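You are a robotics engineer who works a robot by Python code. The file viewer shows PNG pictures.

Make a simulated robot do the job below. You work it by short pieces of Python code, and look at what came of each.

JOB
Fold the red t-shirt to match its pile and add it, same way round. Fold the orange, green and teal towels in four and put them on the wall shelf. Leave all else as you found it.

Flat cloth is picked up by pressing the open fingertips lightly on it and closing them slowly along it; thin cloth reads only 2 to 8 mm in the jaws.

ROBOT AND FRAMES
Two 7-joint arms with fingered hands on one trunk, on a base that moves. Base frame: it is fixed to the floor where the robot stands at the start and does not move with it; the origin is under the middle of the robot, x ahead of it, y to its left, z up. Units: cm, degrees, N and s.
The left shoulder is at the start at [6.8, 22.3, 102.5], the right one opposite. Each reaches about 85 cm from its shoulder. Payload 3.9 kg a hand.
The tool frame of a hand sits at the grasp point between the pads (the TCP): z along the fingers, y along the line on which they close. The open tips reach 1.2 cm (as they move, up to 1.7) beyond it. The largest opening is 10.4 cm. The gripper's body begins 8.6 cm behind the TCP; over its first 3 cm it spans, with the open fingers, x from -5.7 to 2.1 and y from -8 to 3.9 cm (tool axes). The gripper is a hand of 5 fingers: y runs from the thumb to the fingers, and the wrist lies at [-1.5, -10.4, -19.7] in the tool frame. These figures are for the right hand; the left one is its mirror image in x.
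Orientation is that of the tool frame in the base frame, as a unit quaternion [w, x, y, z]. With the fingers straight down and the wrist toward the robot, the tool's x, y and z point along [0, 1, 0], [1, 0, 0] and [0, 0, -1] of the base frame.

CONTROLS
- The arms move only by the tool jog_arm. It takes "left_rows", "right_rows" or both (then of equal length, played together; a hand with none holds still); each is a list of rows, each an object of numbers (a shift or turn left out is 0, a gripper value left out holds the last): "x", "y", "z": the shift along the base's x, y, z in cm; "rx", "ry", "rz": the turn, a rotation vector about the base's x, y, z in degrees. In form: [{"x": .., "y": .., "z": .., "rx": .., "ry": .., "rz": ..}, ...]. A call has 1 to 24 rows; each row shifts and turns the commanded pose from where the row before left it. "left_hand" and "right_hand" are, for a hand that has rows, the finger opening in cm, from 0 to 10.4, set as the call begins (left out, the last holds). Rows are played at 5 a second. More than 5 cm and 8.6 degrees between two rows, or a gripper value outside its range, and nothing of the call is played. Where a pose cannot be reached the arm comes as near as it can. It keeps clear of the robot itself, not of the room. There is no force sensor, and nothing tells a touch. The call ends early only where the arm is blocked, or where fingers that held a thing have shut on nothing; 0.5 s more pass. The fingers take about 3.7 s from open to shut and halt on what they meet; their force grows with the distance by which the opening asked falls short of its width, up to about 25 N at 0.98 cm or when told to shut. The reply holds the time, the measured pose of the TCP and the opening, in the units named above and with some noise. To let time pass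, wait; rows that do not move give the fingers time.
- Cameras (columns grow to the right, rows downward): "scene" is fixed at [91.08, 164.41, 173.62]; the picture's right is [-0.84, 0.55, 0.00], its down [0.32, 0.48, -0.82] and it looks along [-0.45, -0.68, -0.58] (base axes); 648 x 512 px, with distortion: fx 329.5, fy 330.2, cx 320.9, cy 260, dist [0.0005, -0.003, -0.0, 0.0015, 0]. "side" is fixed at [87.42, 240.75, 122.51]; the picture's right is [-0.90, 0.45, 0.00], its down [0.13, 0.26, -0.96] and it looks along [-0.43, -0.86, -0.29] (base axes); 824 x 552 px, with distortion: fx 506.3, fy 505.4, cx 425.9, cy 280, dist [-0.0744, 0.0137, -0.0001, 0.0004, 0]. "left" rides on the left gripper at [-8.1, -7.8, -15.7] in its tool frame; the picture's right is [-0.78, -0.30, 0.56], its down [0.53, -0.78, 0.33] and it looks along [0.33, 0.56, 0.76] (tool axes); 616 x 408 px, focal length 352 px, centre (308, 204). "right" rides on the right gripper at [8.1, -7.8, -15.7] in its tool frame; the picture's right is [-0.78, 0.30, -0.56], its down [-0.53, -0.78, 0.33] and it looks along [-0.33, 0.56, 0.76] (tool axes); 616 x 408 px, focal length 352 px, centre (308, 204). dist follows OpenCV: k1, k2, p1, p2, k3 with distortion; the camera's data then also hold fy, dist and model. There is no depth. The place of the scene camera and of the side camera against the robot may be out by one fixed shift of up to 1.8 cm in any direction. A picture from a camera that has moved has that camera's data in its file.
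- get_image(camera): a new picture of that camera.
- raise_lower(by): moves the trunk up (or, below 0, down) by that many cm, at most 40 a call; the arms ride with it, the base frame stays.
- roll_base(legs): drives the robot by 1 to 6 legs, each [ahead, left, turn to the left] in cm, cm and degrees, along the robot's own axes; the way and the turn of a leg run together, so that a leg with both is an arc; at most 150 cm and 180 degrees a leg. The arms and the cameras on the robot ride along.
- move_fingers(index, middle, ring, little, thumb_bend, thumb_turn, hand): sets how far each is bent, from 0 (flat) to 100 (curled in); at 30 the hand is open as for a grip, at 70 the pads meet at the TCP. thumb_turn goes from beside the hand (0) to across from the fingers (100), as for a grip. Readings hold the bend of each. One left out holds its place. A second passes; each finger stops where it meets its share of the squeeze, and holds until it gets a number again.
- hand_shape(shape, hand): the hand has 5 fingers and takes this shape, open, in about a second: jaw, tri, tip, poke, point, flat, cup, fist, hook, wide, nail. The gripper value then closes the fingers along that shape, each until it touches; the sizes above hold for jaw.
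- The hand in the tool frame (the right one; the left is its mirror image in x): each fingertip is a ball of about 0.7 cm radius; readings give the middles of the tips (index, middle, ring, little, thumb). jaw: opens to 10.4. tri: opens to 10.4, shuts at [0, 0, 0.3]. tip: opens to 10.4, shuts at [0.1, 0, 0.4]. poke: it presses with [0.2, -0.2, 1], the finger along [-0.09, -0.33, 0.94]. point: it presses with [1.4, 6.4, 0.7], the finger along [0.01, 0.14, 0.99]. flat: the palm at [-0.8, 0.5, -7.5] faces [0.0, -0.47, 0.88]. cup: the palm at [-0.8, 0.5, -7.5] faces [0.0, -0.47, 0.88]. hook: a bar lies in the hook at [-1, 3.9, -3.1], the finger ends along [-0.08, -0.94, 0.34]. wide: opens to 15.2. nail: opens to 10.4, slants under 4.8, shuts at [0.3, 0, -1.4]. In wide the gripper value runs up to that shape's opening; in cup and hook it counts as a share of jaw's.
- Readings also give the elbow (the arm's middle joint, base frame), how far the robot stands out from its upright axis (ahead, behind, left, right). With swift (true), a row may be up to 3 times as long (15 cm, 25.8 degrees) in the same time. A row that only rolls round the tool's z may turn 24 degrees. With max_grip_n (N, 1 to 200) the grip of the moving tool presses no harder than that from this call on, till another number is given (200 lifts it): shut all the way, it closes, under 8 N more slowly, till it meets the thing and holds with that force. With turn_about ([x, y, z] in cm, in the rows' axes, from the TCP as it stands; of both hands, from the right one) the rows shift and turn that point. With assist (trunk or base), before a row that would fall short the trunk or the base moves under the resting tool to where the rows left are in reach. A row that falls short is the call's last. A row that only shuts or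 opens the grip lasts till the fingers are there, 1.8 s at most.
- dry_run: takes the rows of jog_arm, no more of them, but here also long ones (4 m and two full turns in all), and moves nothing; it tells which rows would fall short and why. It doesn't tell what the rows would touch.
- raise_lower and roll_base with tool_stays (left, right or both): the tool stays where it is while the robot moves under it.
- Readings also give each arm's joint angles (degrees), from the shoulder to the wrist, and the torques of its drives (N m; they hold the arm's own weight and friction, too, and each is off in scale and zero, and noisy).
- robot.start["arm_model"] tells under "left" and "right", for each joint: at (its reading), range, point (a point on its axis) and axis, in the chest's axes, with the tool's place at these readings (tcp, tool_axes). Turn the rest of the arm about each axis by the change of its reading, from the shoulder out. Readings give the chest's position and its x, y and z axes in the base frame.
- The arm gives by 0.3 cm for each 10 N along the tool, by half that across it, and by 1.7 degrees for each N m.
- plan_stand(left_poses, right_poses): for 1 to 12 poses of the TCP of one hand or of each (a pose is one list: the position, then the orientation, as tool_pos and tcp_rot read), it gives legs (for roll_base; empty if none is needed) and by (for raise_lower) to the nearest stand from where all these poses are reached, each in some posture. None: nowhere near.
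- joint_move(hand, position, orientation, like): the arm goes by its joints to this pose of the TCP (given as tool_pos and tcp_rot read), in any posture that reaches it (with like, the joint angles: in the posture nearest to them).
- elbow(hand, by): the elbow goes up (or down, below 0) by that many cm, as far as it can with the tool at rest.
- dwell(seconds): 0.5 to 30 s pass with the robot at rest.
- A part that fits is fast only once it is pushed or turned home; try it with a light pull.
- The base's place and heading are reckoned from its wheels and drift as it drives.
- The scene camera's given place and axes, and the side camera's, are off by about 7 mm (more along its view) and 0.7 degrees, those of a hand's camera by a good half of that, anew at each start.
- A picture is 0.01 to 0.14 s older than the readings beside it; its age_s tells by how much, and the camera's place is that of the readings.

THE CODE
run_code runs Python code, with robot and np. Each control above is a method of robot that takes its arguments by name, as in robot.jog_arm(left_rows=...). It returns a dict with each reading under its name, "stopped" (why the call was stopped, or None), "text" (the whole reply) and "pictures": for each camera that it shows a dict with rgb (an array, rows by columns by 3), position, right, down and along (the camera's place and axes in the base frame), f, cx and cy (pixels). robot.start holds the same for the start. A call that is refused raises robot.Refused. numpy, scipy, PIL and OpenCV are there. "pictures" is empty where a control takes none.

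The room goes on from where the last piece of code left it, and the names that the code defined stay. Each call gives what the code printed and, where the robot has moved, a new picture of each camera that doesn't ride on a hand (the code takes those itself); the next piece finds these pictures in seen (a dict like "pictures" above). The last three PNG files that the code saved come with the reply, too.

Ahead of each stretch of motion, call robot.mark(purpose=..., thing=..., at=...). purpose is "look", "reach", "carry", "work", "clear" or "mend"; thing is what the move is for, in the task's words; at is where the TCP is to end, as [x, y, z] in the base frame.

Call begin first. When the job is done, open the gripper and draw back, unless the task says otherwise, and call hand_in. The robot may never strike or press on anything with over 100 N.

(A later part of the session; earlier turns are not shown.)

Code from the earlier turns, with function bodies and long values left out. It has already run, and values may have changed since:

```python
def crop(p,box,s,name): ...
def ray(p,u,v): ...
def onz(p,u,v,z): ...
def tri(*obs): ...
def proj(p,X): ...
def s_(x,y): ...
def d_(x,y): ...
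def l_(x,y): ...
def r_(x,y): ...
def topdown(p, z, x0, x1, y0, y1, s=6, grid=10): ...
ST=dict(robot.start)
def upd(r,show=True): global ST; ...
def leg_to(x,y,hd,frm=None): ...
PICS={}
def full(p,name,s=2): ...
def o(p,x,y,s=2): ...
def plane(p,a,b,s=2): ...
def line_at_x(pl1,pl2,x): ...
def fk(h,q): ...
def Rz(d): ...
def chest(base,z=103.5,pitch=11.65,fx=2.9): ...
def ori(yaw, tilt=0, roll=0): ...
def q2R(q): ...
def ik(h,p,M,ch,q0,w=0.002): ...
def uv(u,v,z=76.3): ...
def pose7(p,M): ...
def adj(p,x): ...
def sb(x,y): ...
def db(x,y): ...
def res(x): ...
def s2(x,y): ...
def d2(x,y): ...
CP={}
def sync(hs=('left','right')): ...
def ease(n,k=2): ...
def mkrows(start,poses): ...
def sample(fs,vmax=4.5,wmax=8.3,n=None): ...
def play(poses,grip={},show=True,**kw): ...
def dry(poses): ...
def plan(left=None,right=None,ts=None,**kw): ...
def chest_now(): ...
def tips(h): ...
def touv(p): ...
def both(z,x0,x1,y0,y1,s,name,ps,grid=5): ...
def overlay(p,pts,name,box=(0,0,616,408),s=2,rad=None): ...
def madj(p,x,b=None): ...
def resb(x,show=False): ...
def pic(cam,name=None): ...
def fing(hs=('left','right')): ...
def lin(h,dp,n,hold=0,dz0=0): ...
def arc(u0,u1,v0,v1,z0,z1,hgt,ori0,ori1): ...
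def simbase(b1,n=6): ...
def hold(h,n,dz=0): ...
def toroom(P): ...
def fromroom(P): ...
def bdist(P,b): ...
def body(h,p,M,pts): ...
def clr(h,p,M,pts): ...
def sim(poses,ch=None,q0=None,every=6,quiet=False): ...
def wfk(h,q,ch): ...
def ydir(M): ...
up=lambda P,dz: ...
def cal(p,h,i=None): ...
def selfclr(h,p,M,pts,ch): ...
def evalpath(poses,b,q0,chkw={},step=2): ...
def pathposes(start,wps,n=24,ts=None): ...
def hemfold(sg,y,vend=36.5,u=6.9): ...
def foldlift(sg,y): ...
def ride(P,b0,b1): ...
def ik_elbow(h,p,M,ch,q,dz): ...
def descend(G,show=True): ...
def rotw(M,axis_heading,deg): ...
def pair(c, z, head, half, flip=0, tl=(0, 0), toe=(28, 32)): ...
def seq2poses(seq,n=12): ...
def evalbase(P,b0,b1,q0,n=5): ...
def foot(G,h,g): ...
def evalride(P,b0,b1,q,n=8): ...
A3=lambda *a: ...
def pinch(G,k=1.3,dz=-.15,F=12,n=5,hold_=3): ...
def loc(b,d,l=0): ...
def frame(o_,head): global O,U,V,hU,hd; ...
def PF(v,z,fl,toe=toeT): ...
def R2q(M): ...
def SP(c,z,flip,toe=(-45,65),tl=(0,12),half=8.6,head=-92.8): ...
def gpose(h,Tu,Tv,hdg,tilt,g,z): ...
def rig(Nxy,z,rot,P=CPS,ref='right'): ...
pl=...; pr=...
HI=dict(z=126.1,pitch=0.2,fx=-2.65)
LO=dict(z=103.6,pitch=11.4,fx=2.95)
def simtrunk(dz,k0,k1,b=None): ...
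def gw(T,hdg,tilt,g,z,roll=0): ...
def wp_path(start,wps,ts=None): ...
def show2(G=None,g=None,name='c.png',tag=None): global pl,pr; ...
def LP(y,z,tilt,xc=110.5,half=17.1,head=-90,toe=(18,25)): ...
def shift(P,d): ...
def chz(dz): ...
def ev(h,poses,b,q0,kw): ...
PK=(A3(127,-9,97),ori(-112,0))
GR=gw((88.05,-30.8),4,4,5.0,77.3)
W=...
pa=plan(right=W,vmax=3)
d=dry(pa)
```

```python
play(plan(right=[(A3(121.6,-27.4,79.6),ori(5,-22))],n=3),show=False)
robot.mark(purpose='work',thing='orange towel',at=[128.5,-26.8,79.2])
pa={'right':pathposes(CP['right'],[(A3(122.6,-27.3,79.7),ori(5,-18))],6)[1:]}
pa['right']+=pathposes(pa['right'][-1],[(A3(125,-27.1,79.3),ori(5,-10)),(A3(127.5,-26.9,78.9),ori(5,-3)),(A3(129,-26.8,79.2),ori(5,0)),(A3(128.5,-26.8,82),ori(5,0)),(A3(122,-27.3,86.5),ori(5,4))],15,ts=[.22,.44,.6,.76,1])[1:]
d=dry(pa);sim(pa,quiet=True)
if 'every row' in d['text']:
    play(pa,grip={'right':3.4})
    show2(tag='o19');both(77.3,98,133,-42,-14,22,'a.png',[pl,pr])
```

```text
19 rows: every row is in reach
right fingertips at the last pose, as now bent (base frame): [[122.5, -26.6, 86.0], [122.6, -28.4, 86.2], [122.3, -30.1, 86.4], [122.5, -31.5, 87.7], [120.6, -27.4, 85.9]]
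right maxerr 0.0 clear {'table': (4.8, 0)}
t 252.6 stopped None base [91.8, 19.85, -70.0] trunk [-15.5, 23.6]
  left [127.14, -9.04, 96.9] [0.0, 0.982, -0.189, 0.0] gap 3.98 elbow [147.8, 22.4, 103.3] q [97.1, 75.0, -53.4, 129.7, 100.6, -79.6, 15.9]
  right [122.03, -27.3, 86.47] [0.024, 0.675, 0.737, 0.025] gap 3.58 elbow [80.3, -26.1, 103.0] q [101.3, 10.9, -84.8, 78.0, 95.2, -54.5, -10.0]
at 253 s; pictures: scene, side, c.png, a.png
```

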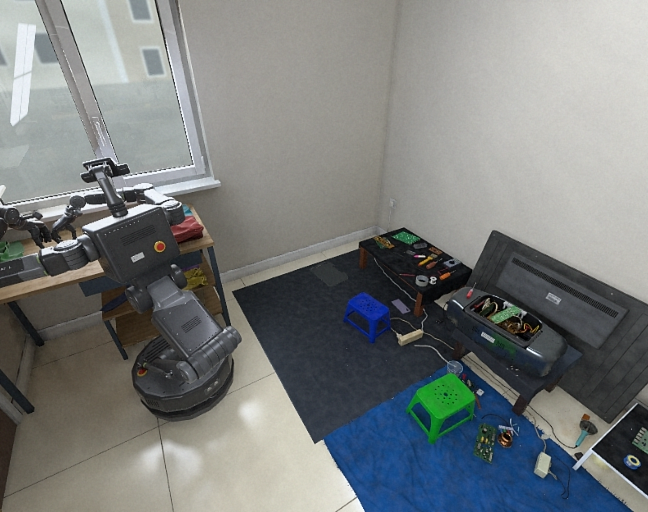

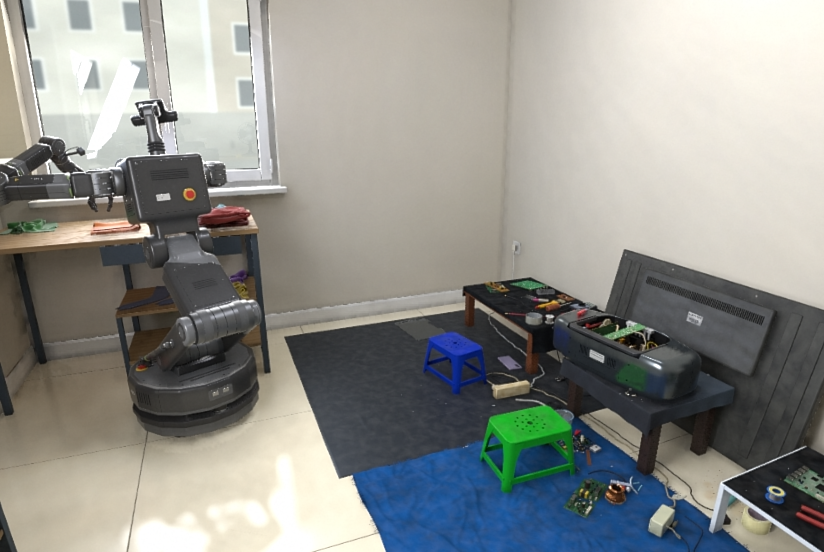

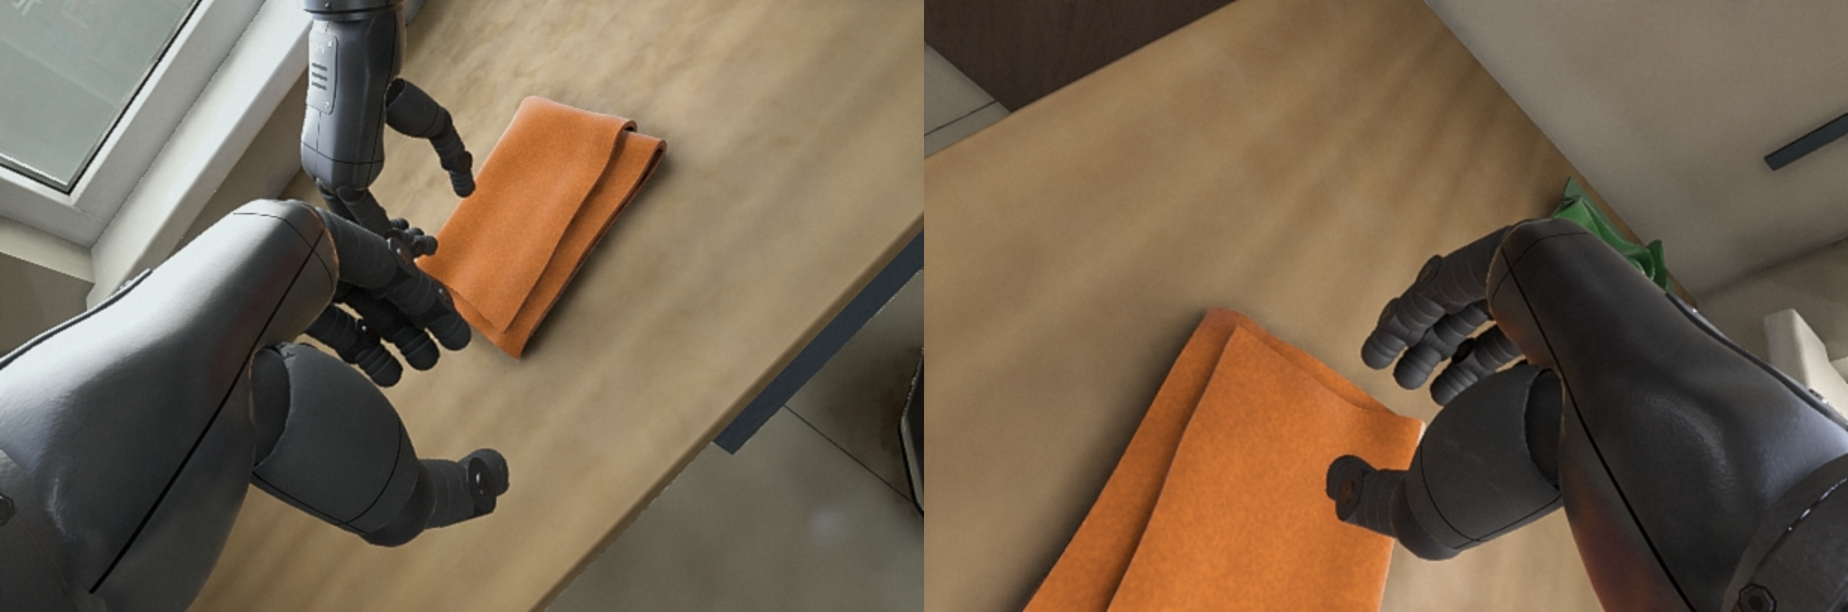

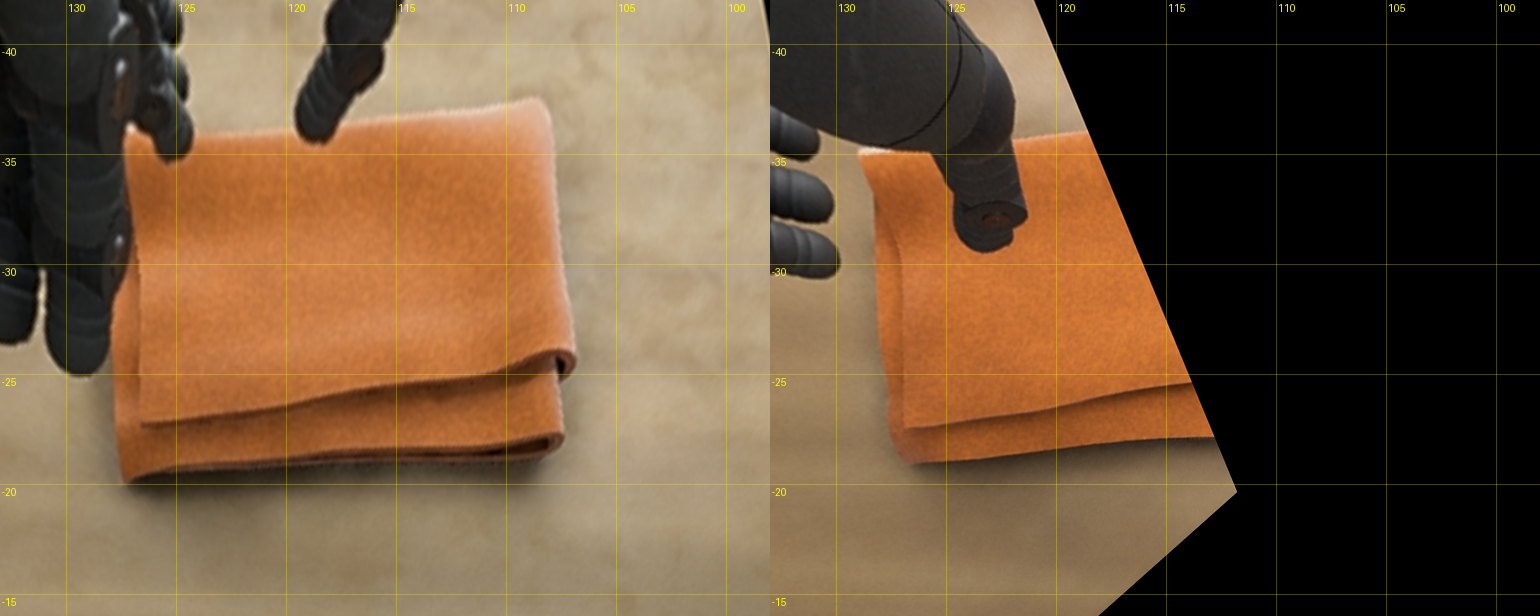

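```python
GT=gw((106.2,-29.6),4,8,4.2,77.2)
pa=plan(right=[up(GT,4.5)]);d=dry(pa);sim(pa,quiet=True)
robot.mark(purpose='reach',thing='orange towel',at=GT[0].tolist())
play(pa,grip={'right':4.2},show=False)
show2({'right':GT},{'right':4.2},tag='o20');both(77.0,98,133,-42,-14,22,'a.png',[pr])
```

```text
6 rows: every row is in reach
right fingertips at the last pose, as now bent (base frame): [[111.4, -28.6, 81.6], [111.5, -30.3, 81.7], [111.6, -32.0, 81.9], [111.8, -33.4, 83.3], [106.6, -29.6, 81.0]]
right maxerr 0.0 clear {}
at 254 s; pictures: scene, side, c.png, a.png
```

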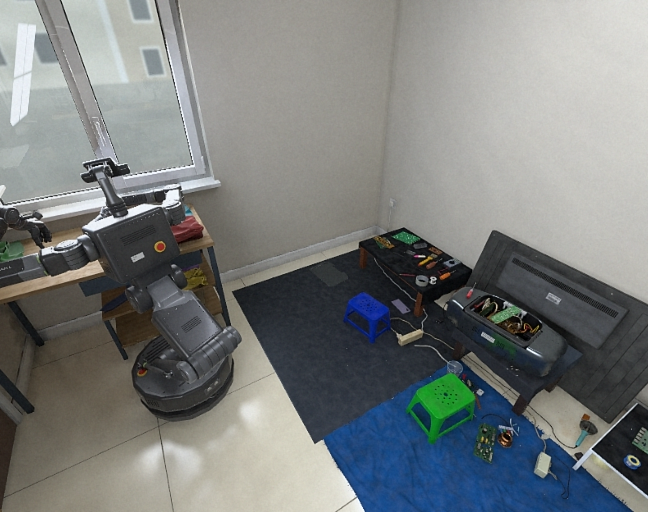

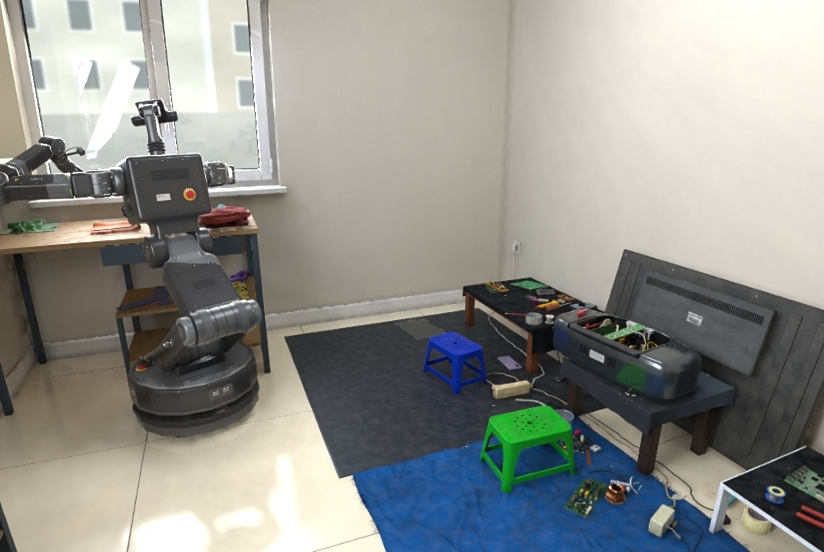

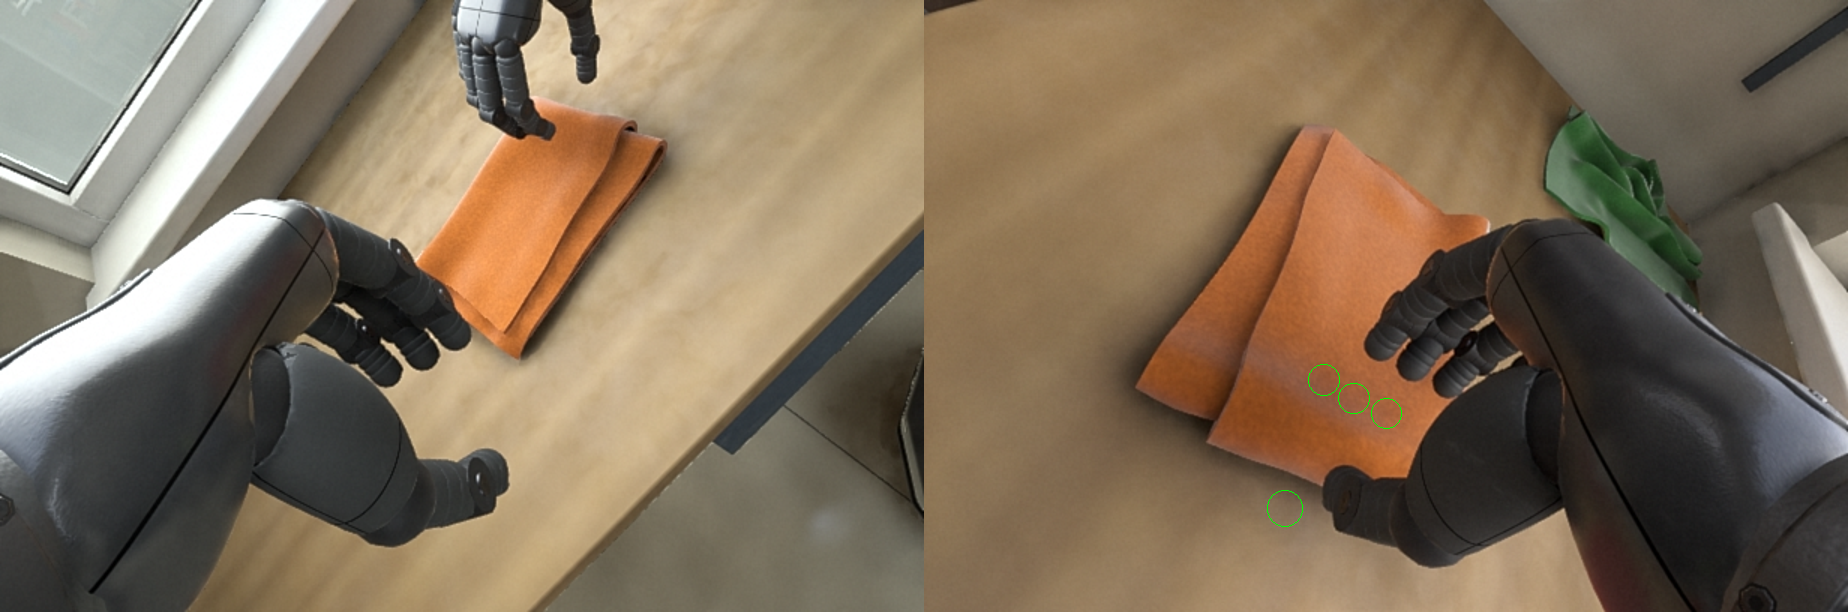

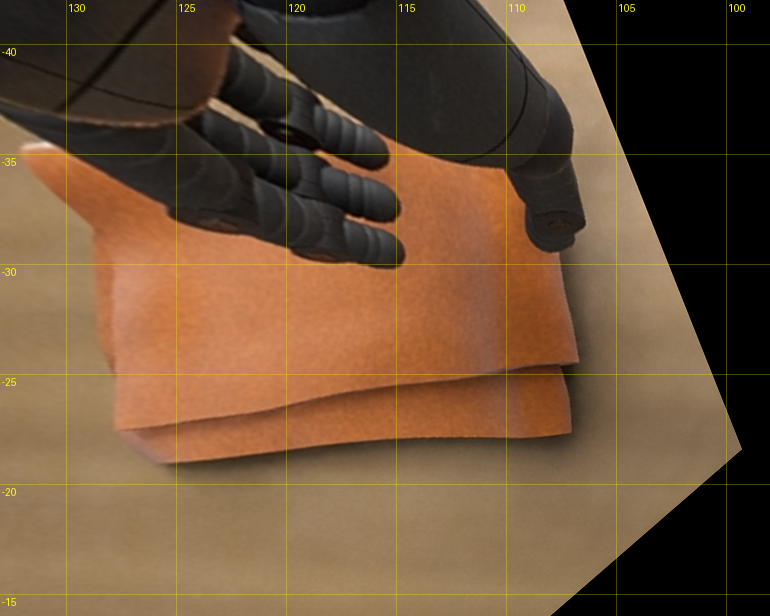

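```python
GT=gw((106.45,-29.6),5,8,4.2,77.15)
descend({'right':GT},show=False);fing(('right',))
pinch({'right':GT},k=1.6,dz=-.15,F=16,n=8,hold_=3)
show2(name='b.png')
robot.mark(purpose='carry',thing='orange towel',at=[146,-52.5,112])
play(plan(right=[(CP['right'][0]+A3(2,0,8),ori(3,10))],n=5))
show2(tag='o21')
```

```text
right cmd [109.24 -29.36  77.15] meas [109.34, -29.37, 77.57] gap 4.26 [[0.54, 2.67, 0.44], [-1.1, 2.69, 0.34], [-2.71, 2.82, 0.04], [-4.29, 3.01, -1.27], [0.06, -2.92, 0.26]] [55.0, 55.0, 54.0, 54.0, 53.0, 100.0] [10.65, 0.42, 4.76, 0.67, 0.0, -0.01, -0.12]
right cmd [110.83 -29.22  77.  ] meas [111.02, -29.19, 77.69] gap 1.32 [[0.58, 1.21, 0.31], [-1.08, 1.26, 0.38], [-2.65, 0.92, -0.02], [-4.36, 0.94, -1.16], [-0.23, -1.35, 0.2]] [67.0, 67.0, 69.0, 69.0, 65.0, 100.0] [9.94, 0.44, 2.65, 0.07, -0.29, -0.72, -0.16]
t 259.9 stopped None base [91.81, 19.85, -70.0] trunk [-15.5, 23.6]
  left [127.14, -9.04, 96.92] [0.0, 0.982, -0.189, 0.0] gap 3.98 elbow [147.8, 22.4, 103.2] q [97.2, 75.0, -53.3, 129.7, 100.8, -79.7, 15.8]
  right [112.93, -29.13, 84.93] [0.059, 0.683, 0.725, 0.062] gap 0.94 elbow [69.3, -26.6, 100.9] q [97.3, 30.1, -84.5, 95.2, 95.2, -47.5, -11.6]
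at 260 s; pictures: scene, side, b.png, c.png
```

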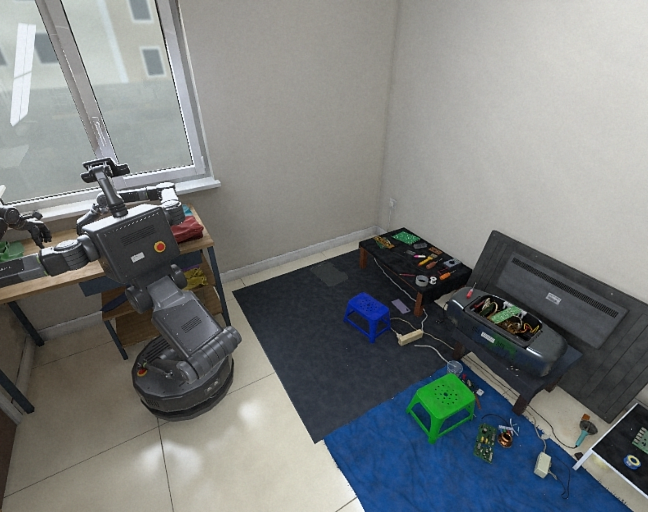

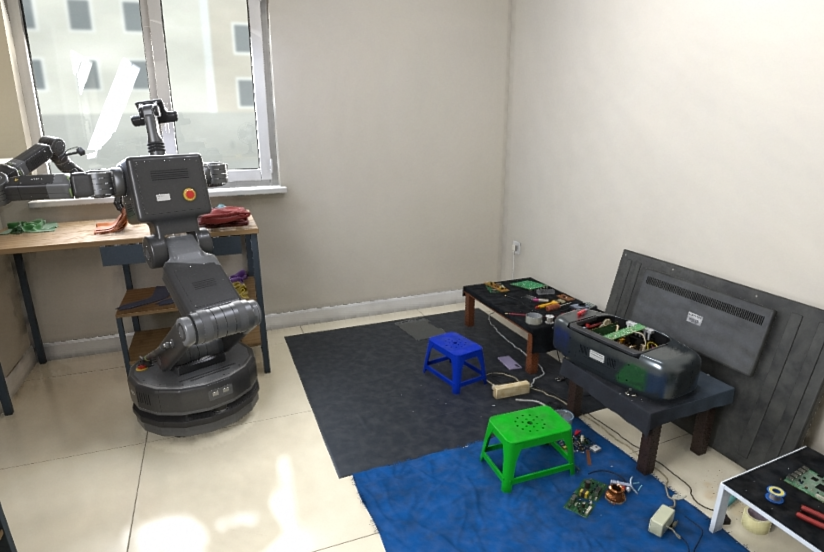

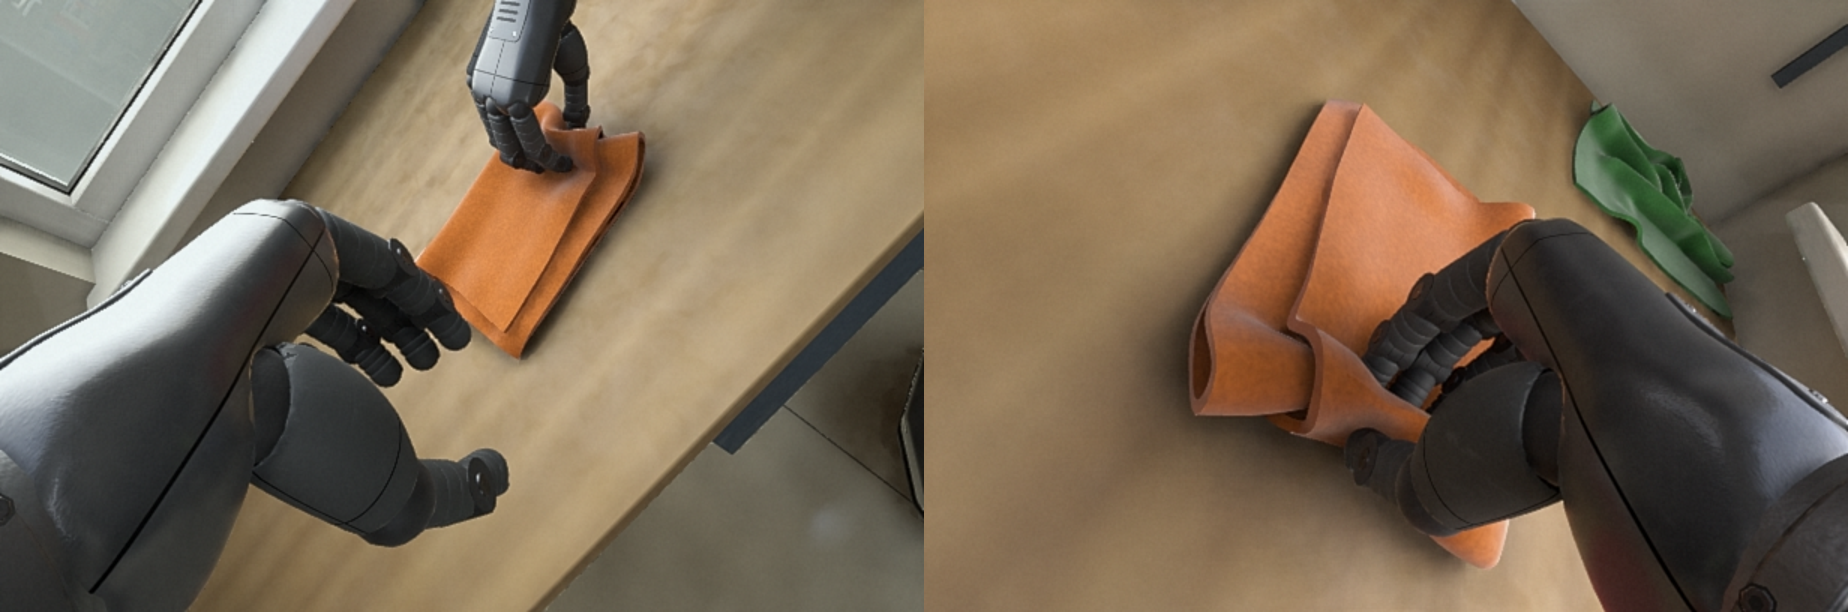

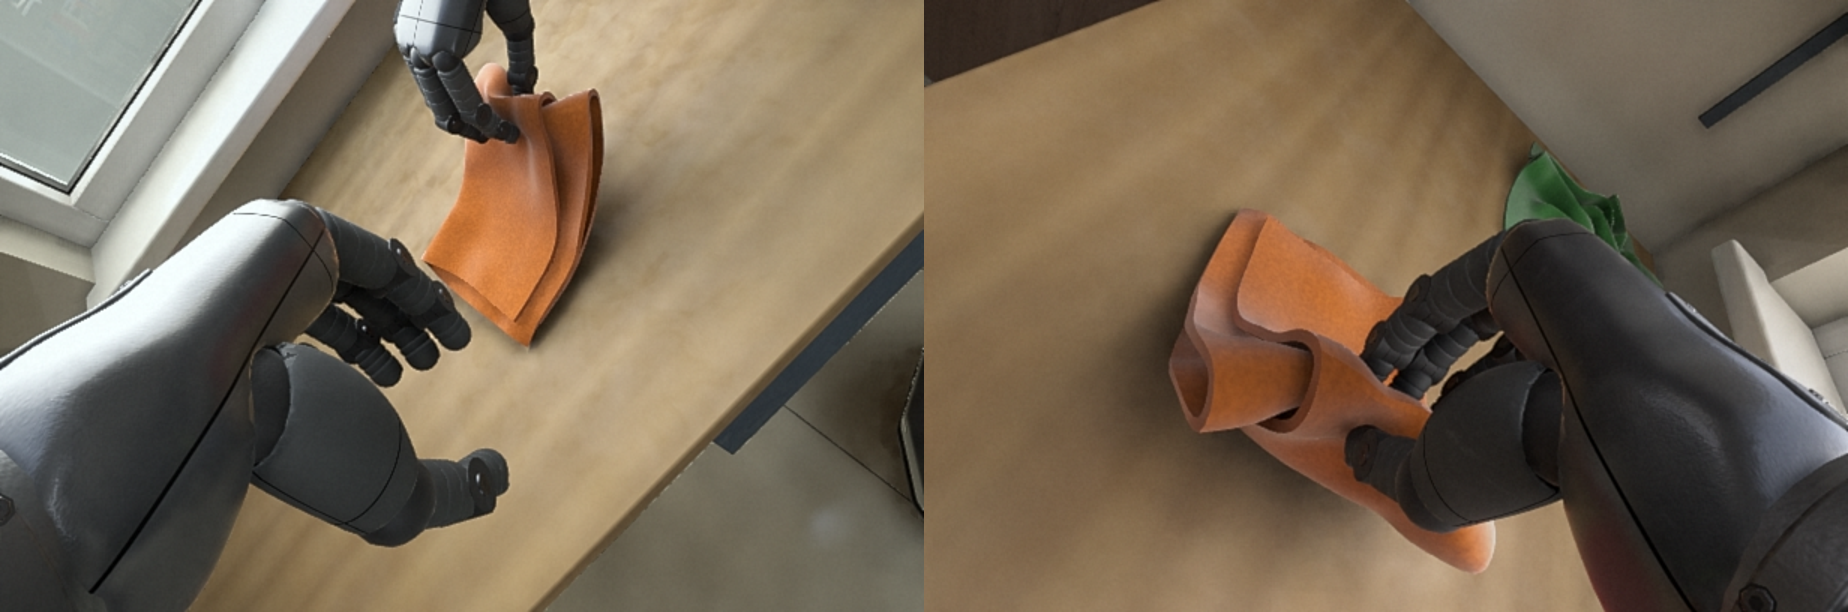

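```python
W=[(A3(119,-29,95),ori(0,16)),(A3(120,-29.5,102),ori(-8,22)),(A3(116,-30,110),ori(-25,28))]
pa=plan(right=W,vmax=3.2);d=dry(pa);sim(pa,every=4)
if 'every row' in d['text']:
    play(pa,show=False)
    show2(name='b.png')
    simtrunk(22,LO,HI)
```

```text
12 rows: every row is in reach
right fingertips at the last pose, as now bent (base frame): [[117.5, -29.9, 110.1], [116.7, -31.5, 110.1], [115.6, -32.9, 110.3], [114.4, -33.8, 111.4], [115.1, -29.7, 109.1]]
  r 0 [113. -29.  86.] q [ 98.  30. -84.  95.  95. -47. -11.] err 0.0 elb [ 70. -27. 101.] wr [100. -31. 103.]
  r 4 [119. -29.  95.] q [105.  22. -80.  88.  97. -48.  -4.] err 0.0 elb [ 74. -27. 105.] wr [104. -31. 111.]
  r 8 [119. -30. 106.] q [116.  24. -79.  94.  83. -48.  24.] err 0.0 elb [ 73. -26. 111.] wr [102. -26. 119.]
  r 11 [116. -30. 110.] q [121.  28. -78. 100.  75. -52.  40.] err 0.0 elb [ 70. -25. 113.] wr [ 99. -24. 123.]
right maxerr 0.0 clear {}
left 0.0 [ 88.  69. -61. 121.  96. -77.  11.] [146.  24. 126.] {}
right 0.0 [109.  25. -83.  89.  79. -45.  31.] [ 70. -20. 136.] {}
at 263 s; pictures: scene, side, b.png
```

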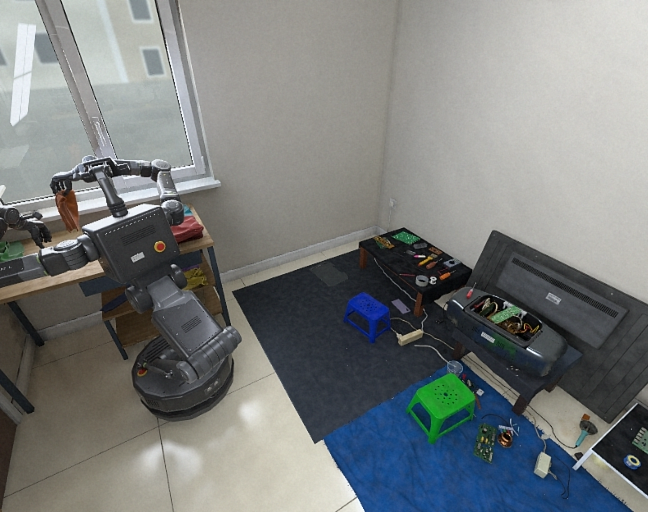

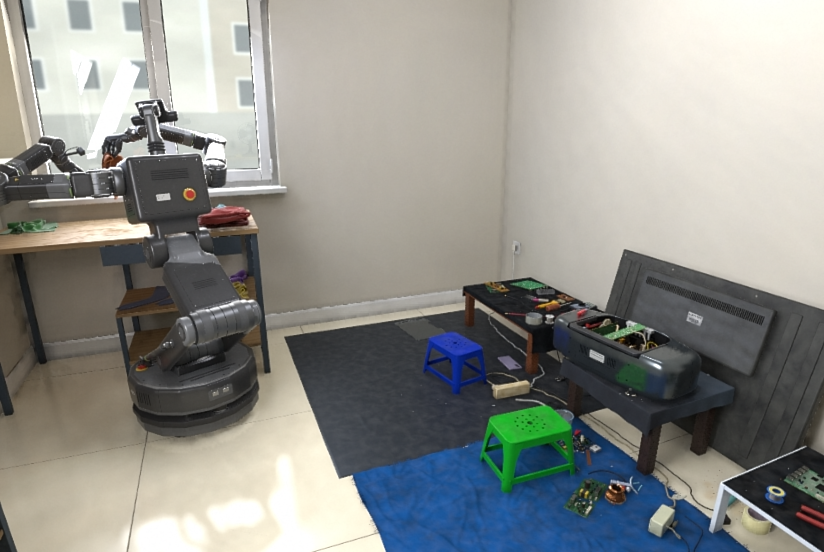

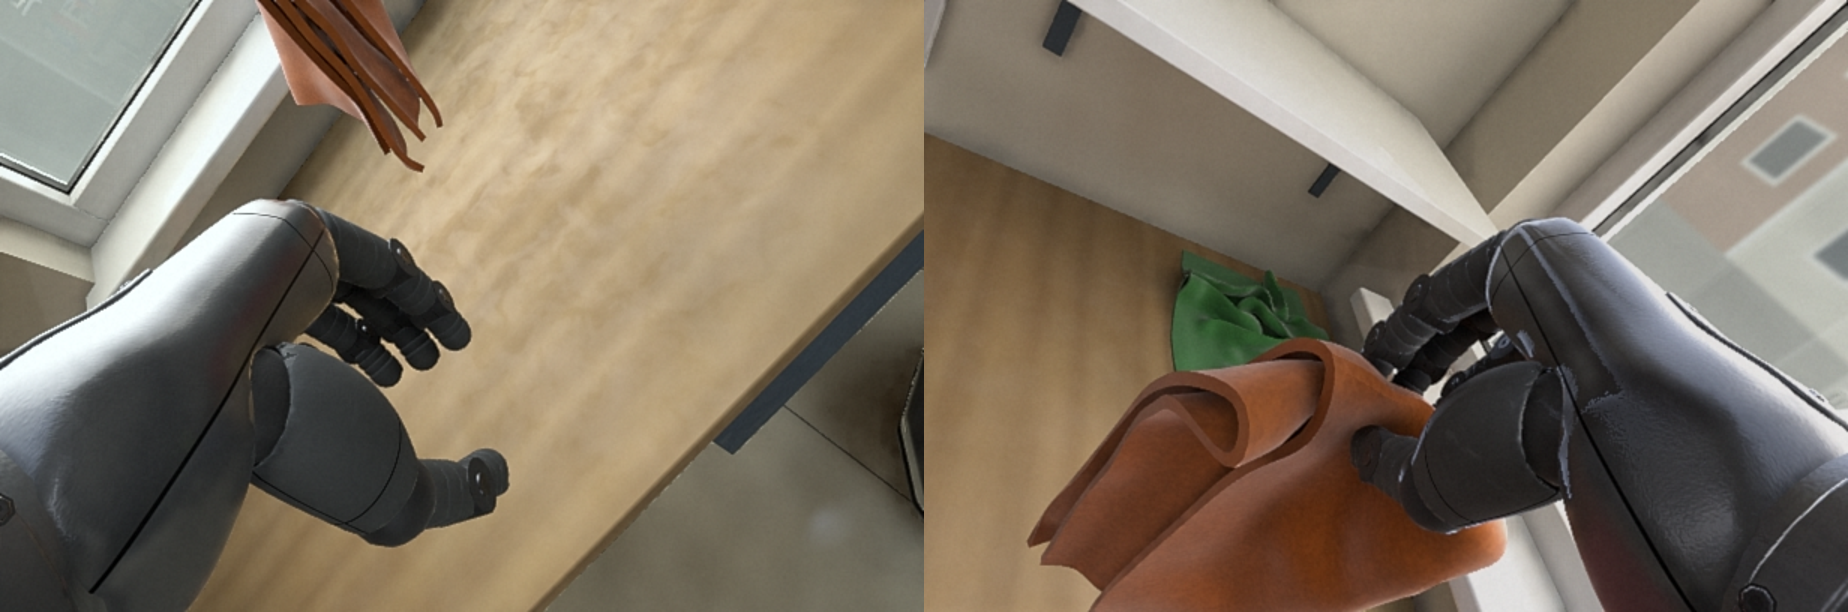

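```python
r=robot.raise_lower(by=22);upd(r);sync()
CHK=HI
def simbase(b1,stay=(),kw=HI,n=8):
    b0=ST['robot x, y, heading'];lg=leg_to(*b1);qs={}
    for h in ('left','right'):
        q=np.array(ST[h+'_joint angles'],float);mn={};em=0;q4=[]
        for t in np.linspace(0,1,n+1)[1:]:
            th=np.radians(lg[2])*t;a=np.radians(b0[2])+th/2;k=np.sinc(th/2/np.pi)*t
            b=[b0[0]+k*(np.cos(a)*lg[0]-np.sin(a)*lg[1]),b0[1]+k*(np.sin(a)*lg[0]+np.cos(a)*lg[1]),b0[2]+lg[2]*t]
            ch=chest(b,**kw);P=CP[h] if h in stay else ride(CP[h],b0,b)
            q,e,pts=ik(h,*P,ch,q,0.01);em=max(em,e);c=clr(h,*P,pts);c['self']=selfclr(h,*P,pts,ch);q4.append(q[3])
            for kk,d in c.items(): mn[kk]=min(mn.get(kk,99),d)
            if h=='left' and abs(t-.5)<.01: mid=np.round(b,1)
        print(h,'err',round(em,1),'q',q.round(0),'q4max',round(max(q4)),'tcp',P[0].round(0),'elb',pts[3].round(0),{k:round(v,1) for k,v in mn.items() if v<9});qs[h]=q
    print('mid',mid,'leg',np.round(lg,1));return qs
qs=simbase((119,14.5,-30),stay=('right',))
show2(tag='o22')
```

```text
t 267.6 stopped None base [91.81, 19.84, -70.0] trunk [-37.5, 1.6]
  left [127.19, -9.05, 118.83] [0.0, 0.982, -0.19, -0.002] gap 3.98 elbow [145.4, 21.8, 122.0] q [69.5, 63.2, -38.3, 120.3, 91.1, -86.9, 11.6]
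  right [116.13, -29.94, 131.84] [0.203, 0.818, 0.523, 0.13] gap 0.9 elbow [73.7, -21.5, 127.1] q [89.9, 18.5, -54.8, 89.1, 63.9, -64.6, 22.6]
left err 0.0 q [ 69.  63. -38. 120.  91. -87.  11.] q4max 120 tcp [165.  15. 119.] elb [159.  50. 122.] {'wall2': 5.8}
right err 0.0 q [107. 129. -45. 135. 118. -73.  11.] q4max 137 tcp [116. -30. 132.] elb [ 79. -19. 122.] {}
mid [104.9  14.8 -50. ] leg [22.  17.8 40. ]
at 268 s; pictures: scene, side, c.png
```

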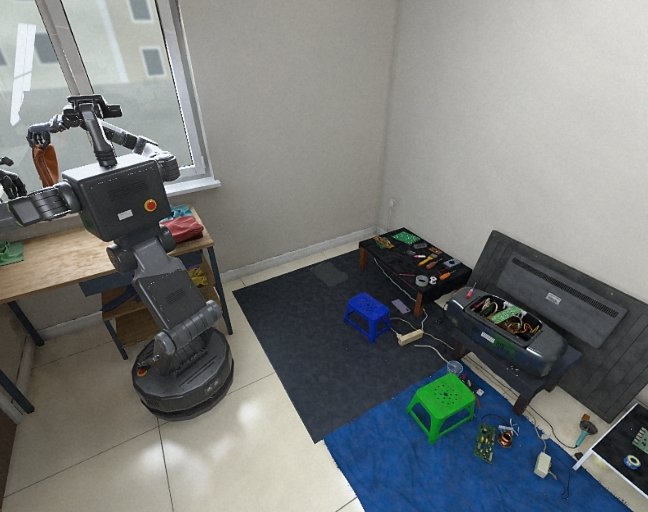

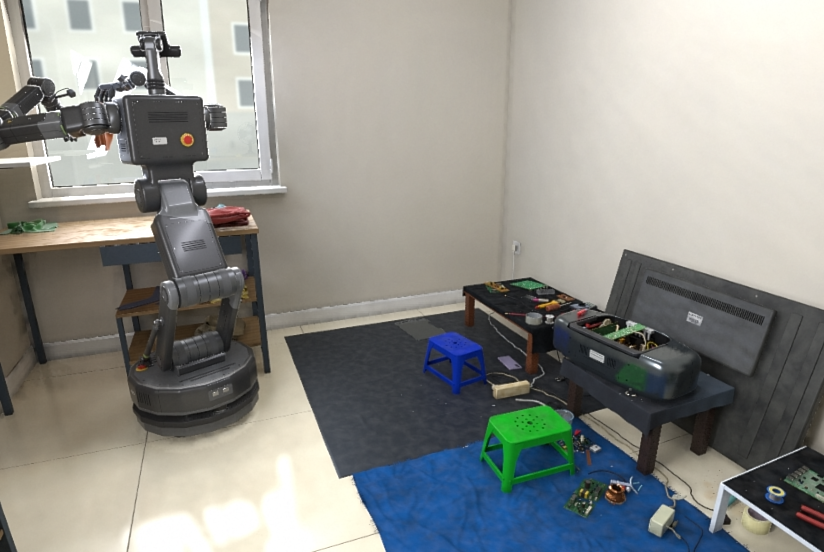

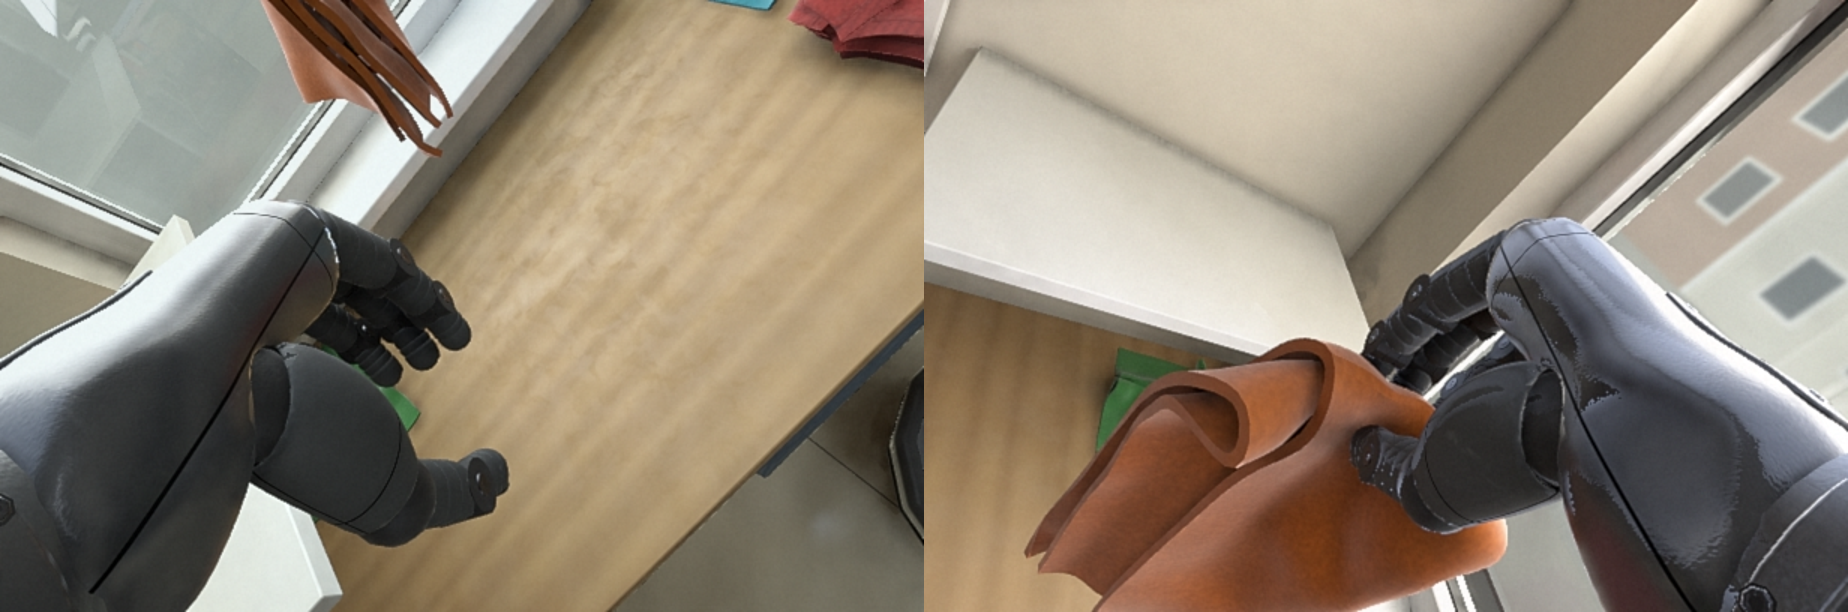

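```python
for nm,p,x,y in [('back-near',pr,980-924,47),('back-far',pr,1332-924,225),('far edge',pr,1368-924,325),('front',pr,0,242),('front',pr,1270-924,348),('front-far',pl,176,215),('front-near',pl,324,597),('near edge',pr,0,134)]:
    print(nm,onz(*o(p,x,y,1.5),109.8).round(1))
print(tri(o(pl,176,215,1.5),o(PICS['o7l'],137,160,1.5)))
print('low',tri(o(pl,440,154,1.5),o(pr,1025-924,556,1.5)),tri(o(pl,436,127,1.5),o(pr,1040-924,571,1.5)))
ps=pic('scene');crop(ps,(0,100,120,200),8,'a.png')
```

```text
back-near [176.3 -16.1 109.8]
back-far [174.5 -64.7 109.8]
far edge [151.1 -63.1 109.8]
front [143.5 -17.2 109.8]
front [141.8 -45.3 109.8]
front-far [140.5 -61.3 109.8]
front-near [143.9 -13.9 109.8]
near edge [156.4 -14.9 109.8]
(array([140.5, -61.4, 109.7]), [0.02, 0.02])
low (array([119.4, -24.2, 114.1]), [0.01, 0.01]) (array([118.3, -24.6, 115.1]), [0.08, 0.08])
at 269 s; pictures: a.png
```

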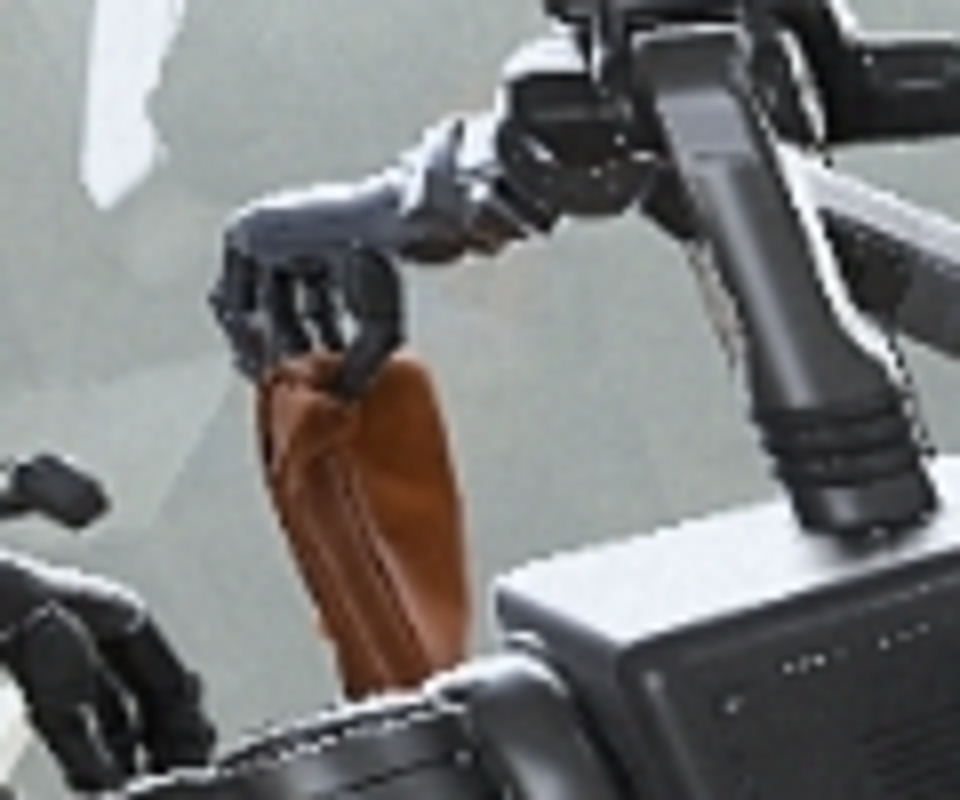

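```python
SA=np.array([np.cos(np.radians(-4)),np.sin(np.radians(-4))]);SB=np.array([SA[1],-SA[0]]);S0=np.array([143.9,-13.9])
def SH(a,b,z): return np.r_[S0+a*SA+b*SB,z]
def toS(p): d=np.array(p)[:2]-S0;return np.round([d@SA,d@SB],1)
bC=(119,12,-33)
qs=simbase(bC,stay=('right',))
lay=[CP['right'],(SH(8,34,132),ori(-12,35)),(SH(25,39.3,130),ori(-4,42)),(SH(24.5,39.3,126.5),ori(-4,40)),(SH(17,39.3,119),ori(-4,28)),(SH(7.2,39.3,112.2),ori(-4,8))]
print(ev('right',pathposes(lay[0],lay[1:],24),bC,qs['right'],HI))
```

```text
left err 0.0 q [ 69.  63. -38. 120.  91. -87.  11.] q4max 120 tcp [165.  10. 119.] elb [161.  46. 122.] {'wall2': 5.7}
right err 0.0 q [107. 126. -43. 138. 119. -72.  16.] q4max 140 tcp [116. -30. 132.] elb [ 78. -21. 122.] {}
mid [104.8  13.7 -51.5] leg [23.5 16.7 37. ]
err 0.0 step 14 q4 35..138 q6 -72..-45 q0 [107. 126. -43. 138. 119. -72.  16.] qe [ 79.  58. -63.  69.  94. -62. -23.] {}
at 269 s; pictures: none, as the robot has not moved
```

```python
pa=plan(right=[(A3(126,-33,132),ori(-18,32))],vmax=3.2);d=dry(pa)
if 'every row' in d['text']:
    play(pa,show=False)
    bC=(120,11.5,-33)
    qs=simbase(bC,stay=('right',))
    r=robot.roll_base(legs=[leg_to(*bC)],tool_stays='right');upd(r);sync()
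    show2(tag='o23')
```

```text
6 rows: every row is in reach
right fingertips at the last pose, as now bent (base frame): [[127.3, -32.8, 132.4], [126.9, -34.4, 132.4], [125.8, -35.9, 132.4], [124.7, -37.0, 133.5], [124.9, -33.1, 131.3]]
left err 0.0 q [ 69.  63. -38. 120.  91. -87.  11.] q4max 120 tcp [166.  10. 119.] elb [162.  45. 122.] {'wall2': 4.7}
right err 0.0 q [ 92. 116. -45. 137. 108. -53.  17.] q4max 137 tcp [126. -33. 132.] elb [ 82. -26. 127.] {}
mid [105.2  13.4 -51.5] leg [24.5 17.2 37. ]
t 278.1 stopped None base [120.15, 11.08, -32.6] trunk [-37.5, 1.6]
  left [165.14, 10.16, 119.01] [0.0, 0.991, 0.137, -0.001] gap 3.98 elbow [161.0, 45.6, 122.0] q [69.5, 63.2, -38.4, 120.2, 91.1, -86.9, 11.5]
  right [125.83, -32.89, 132.19] [0.223, 0.775, 0.568, 0.163] gap 0.9 elbow [80.5, -24.4, 129.5] q [83.2, 120.0, -40.7, 136.9, 111.3, -47.5, 14.9]
at 279 s; pictures: scene, side, c.png
```

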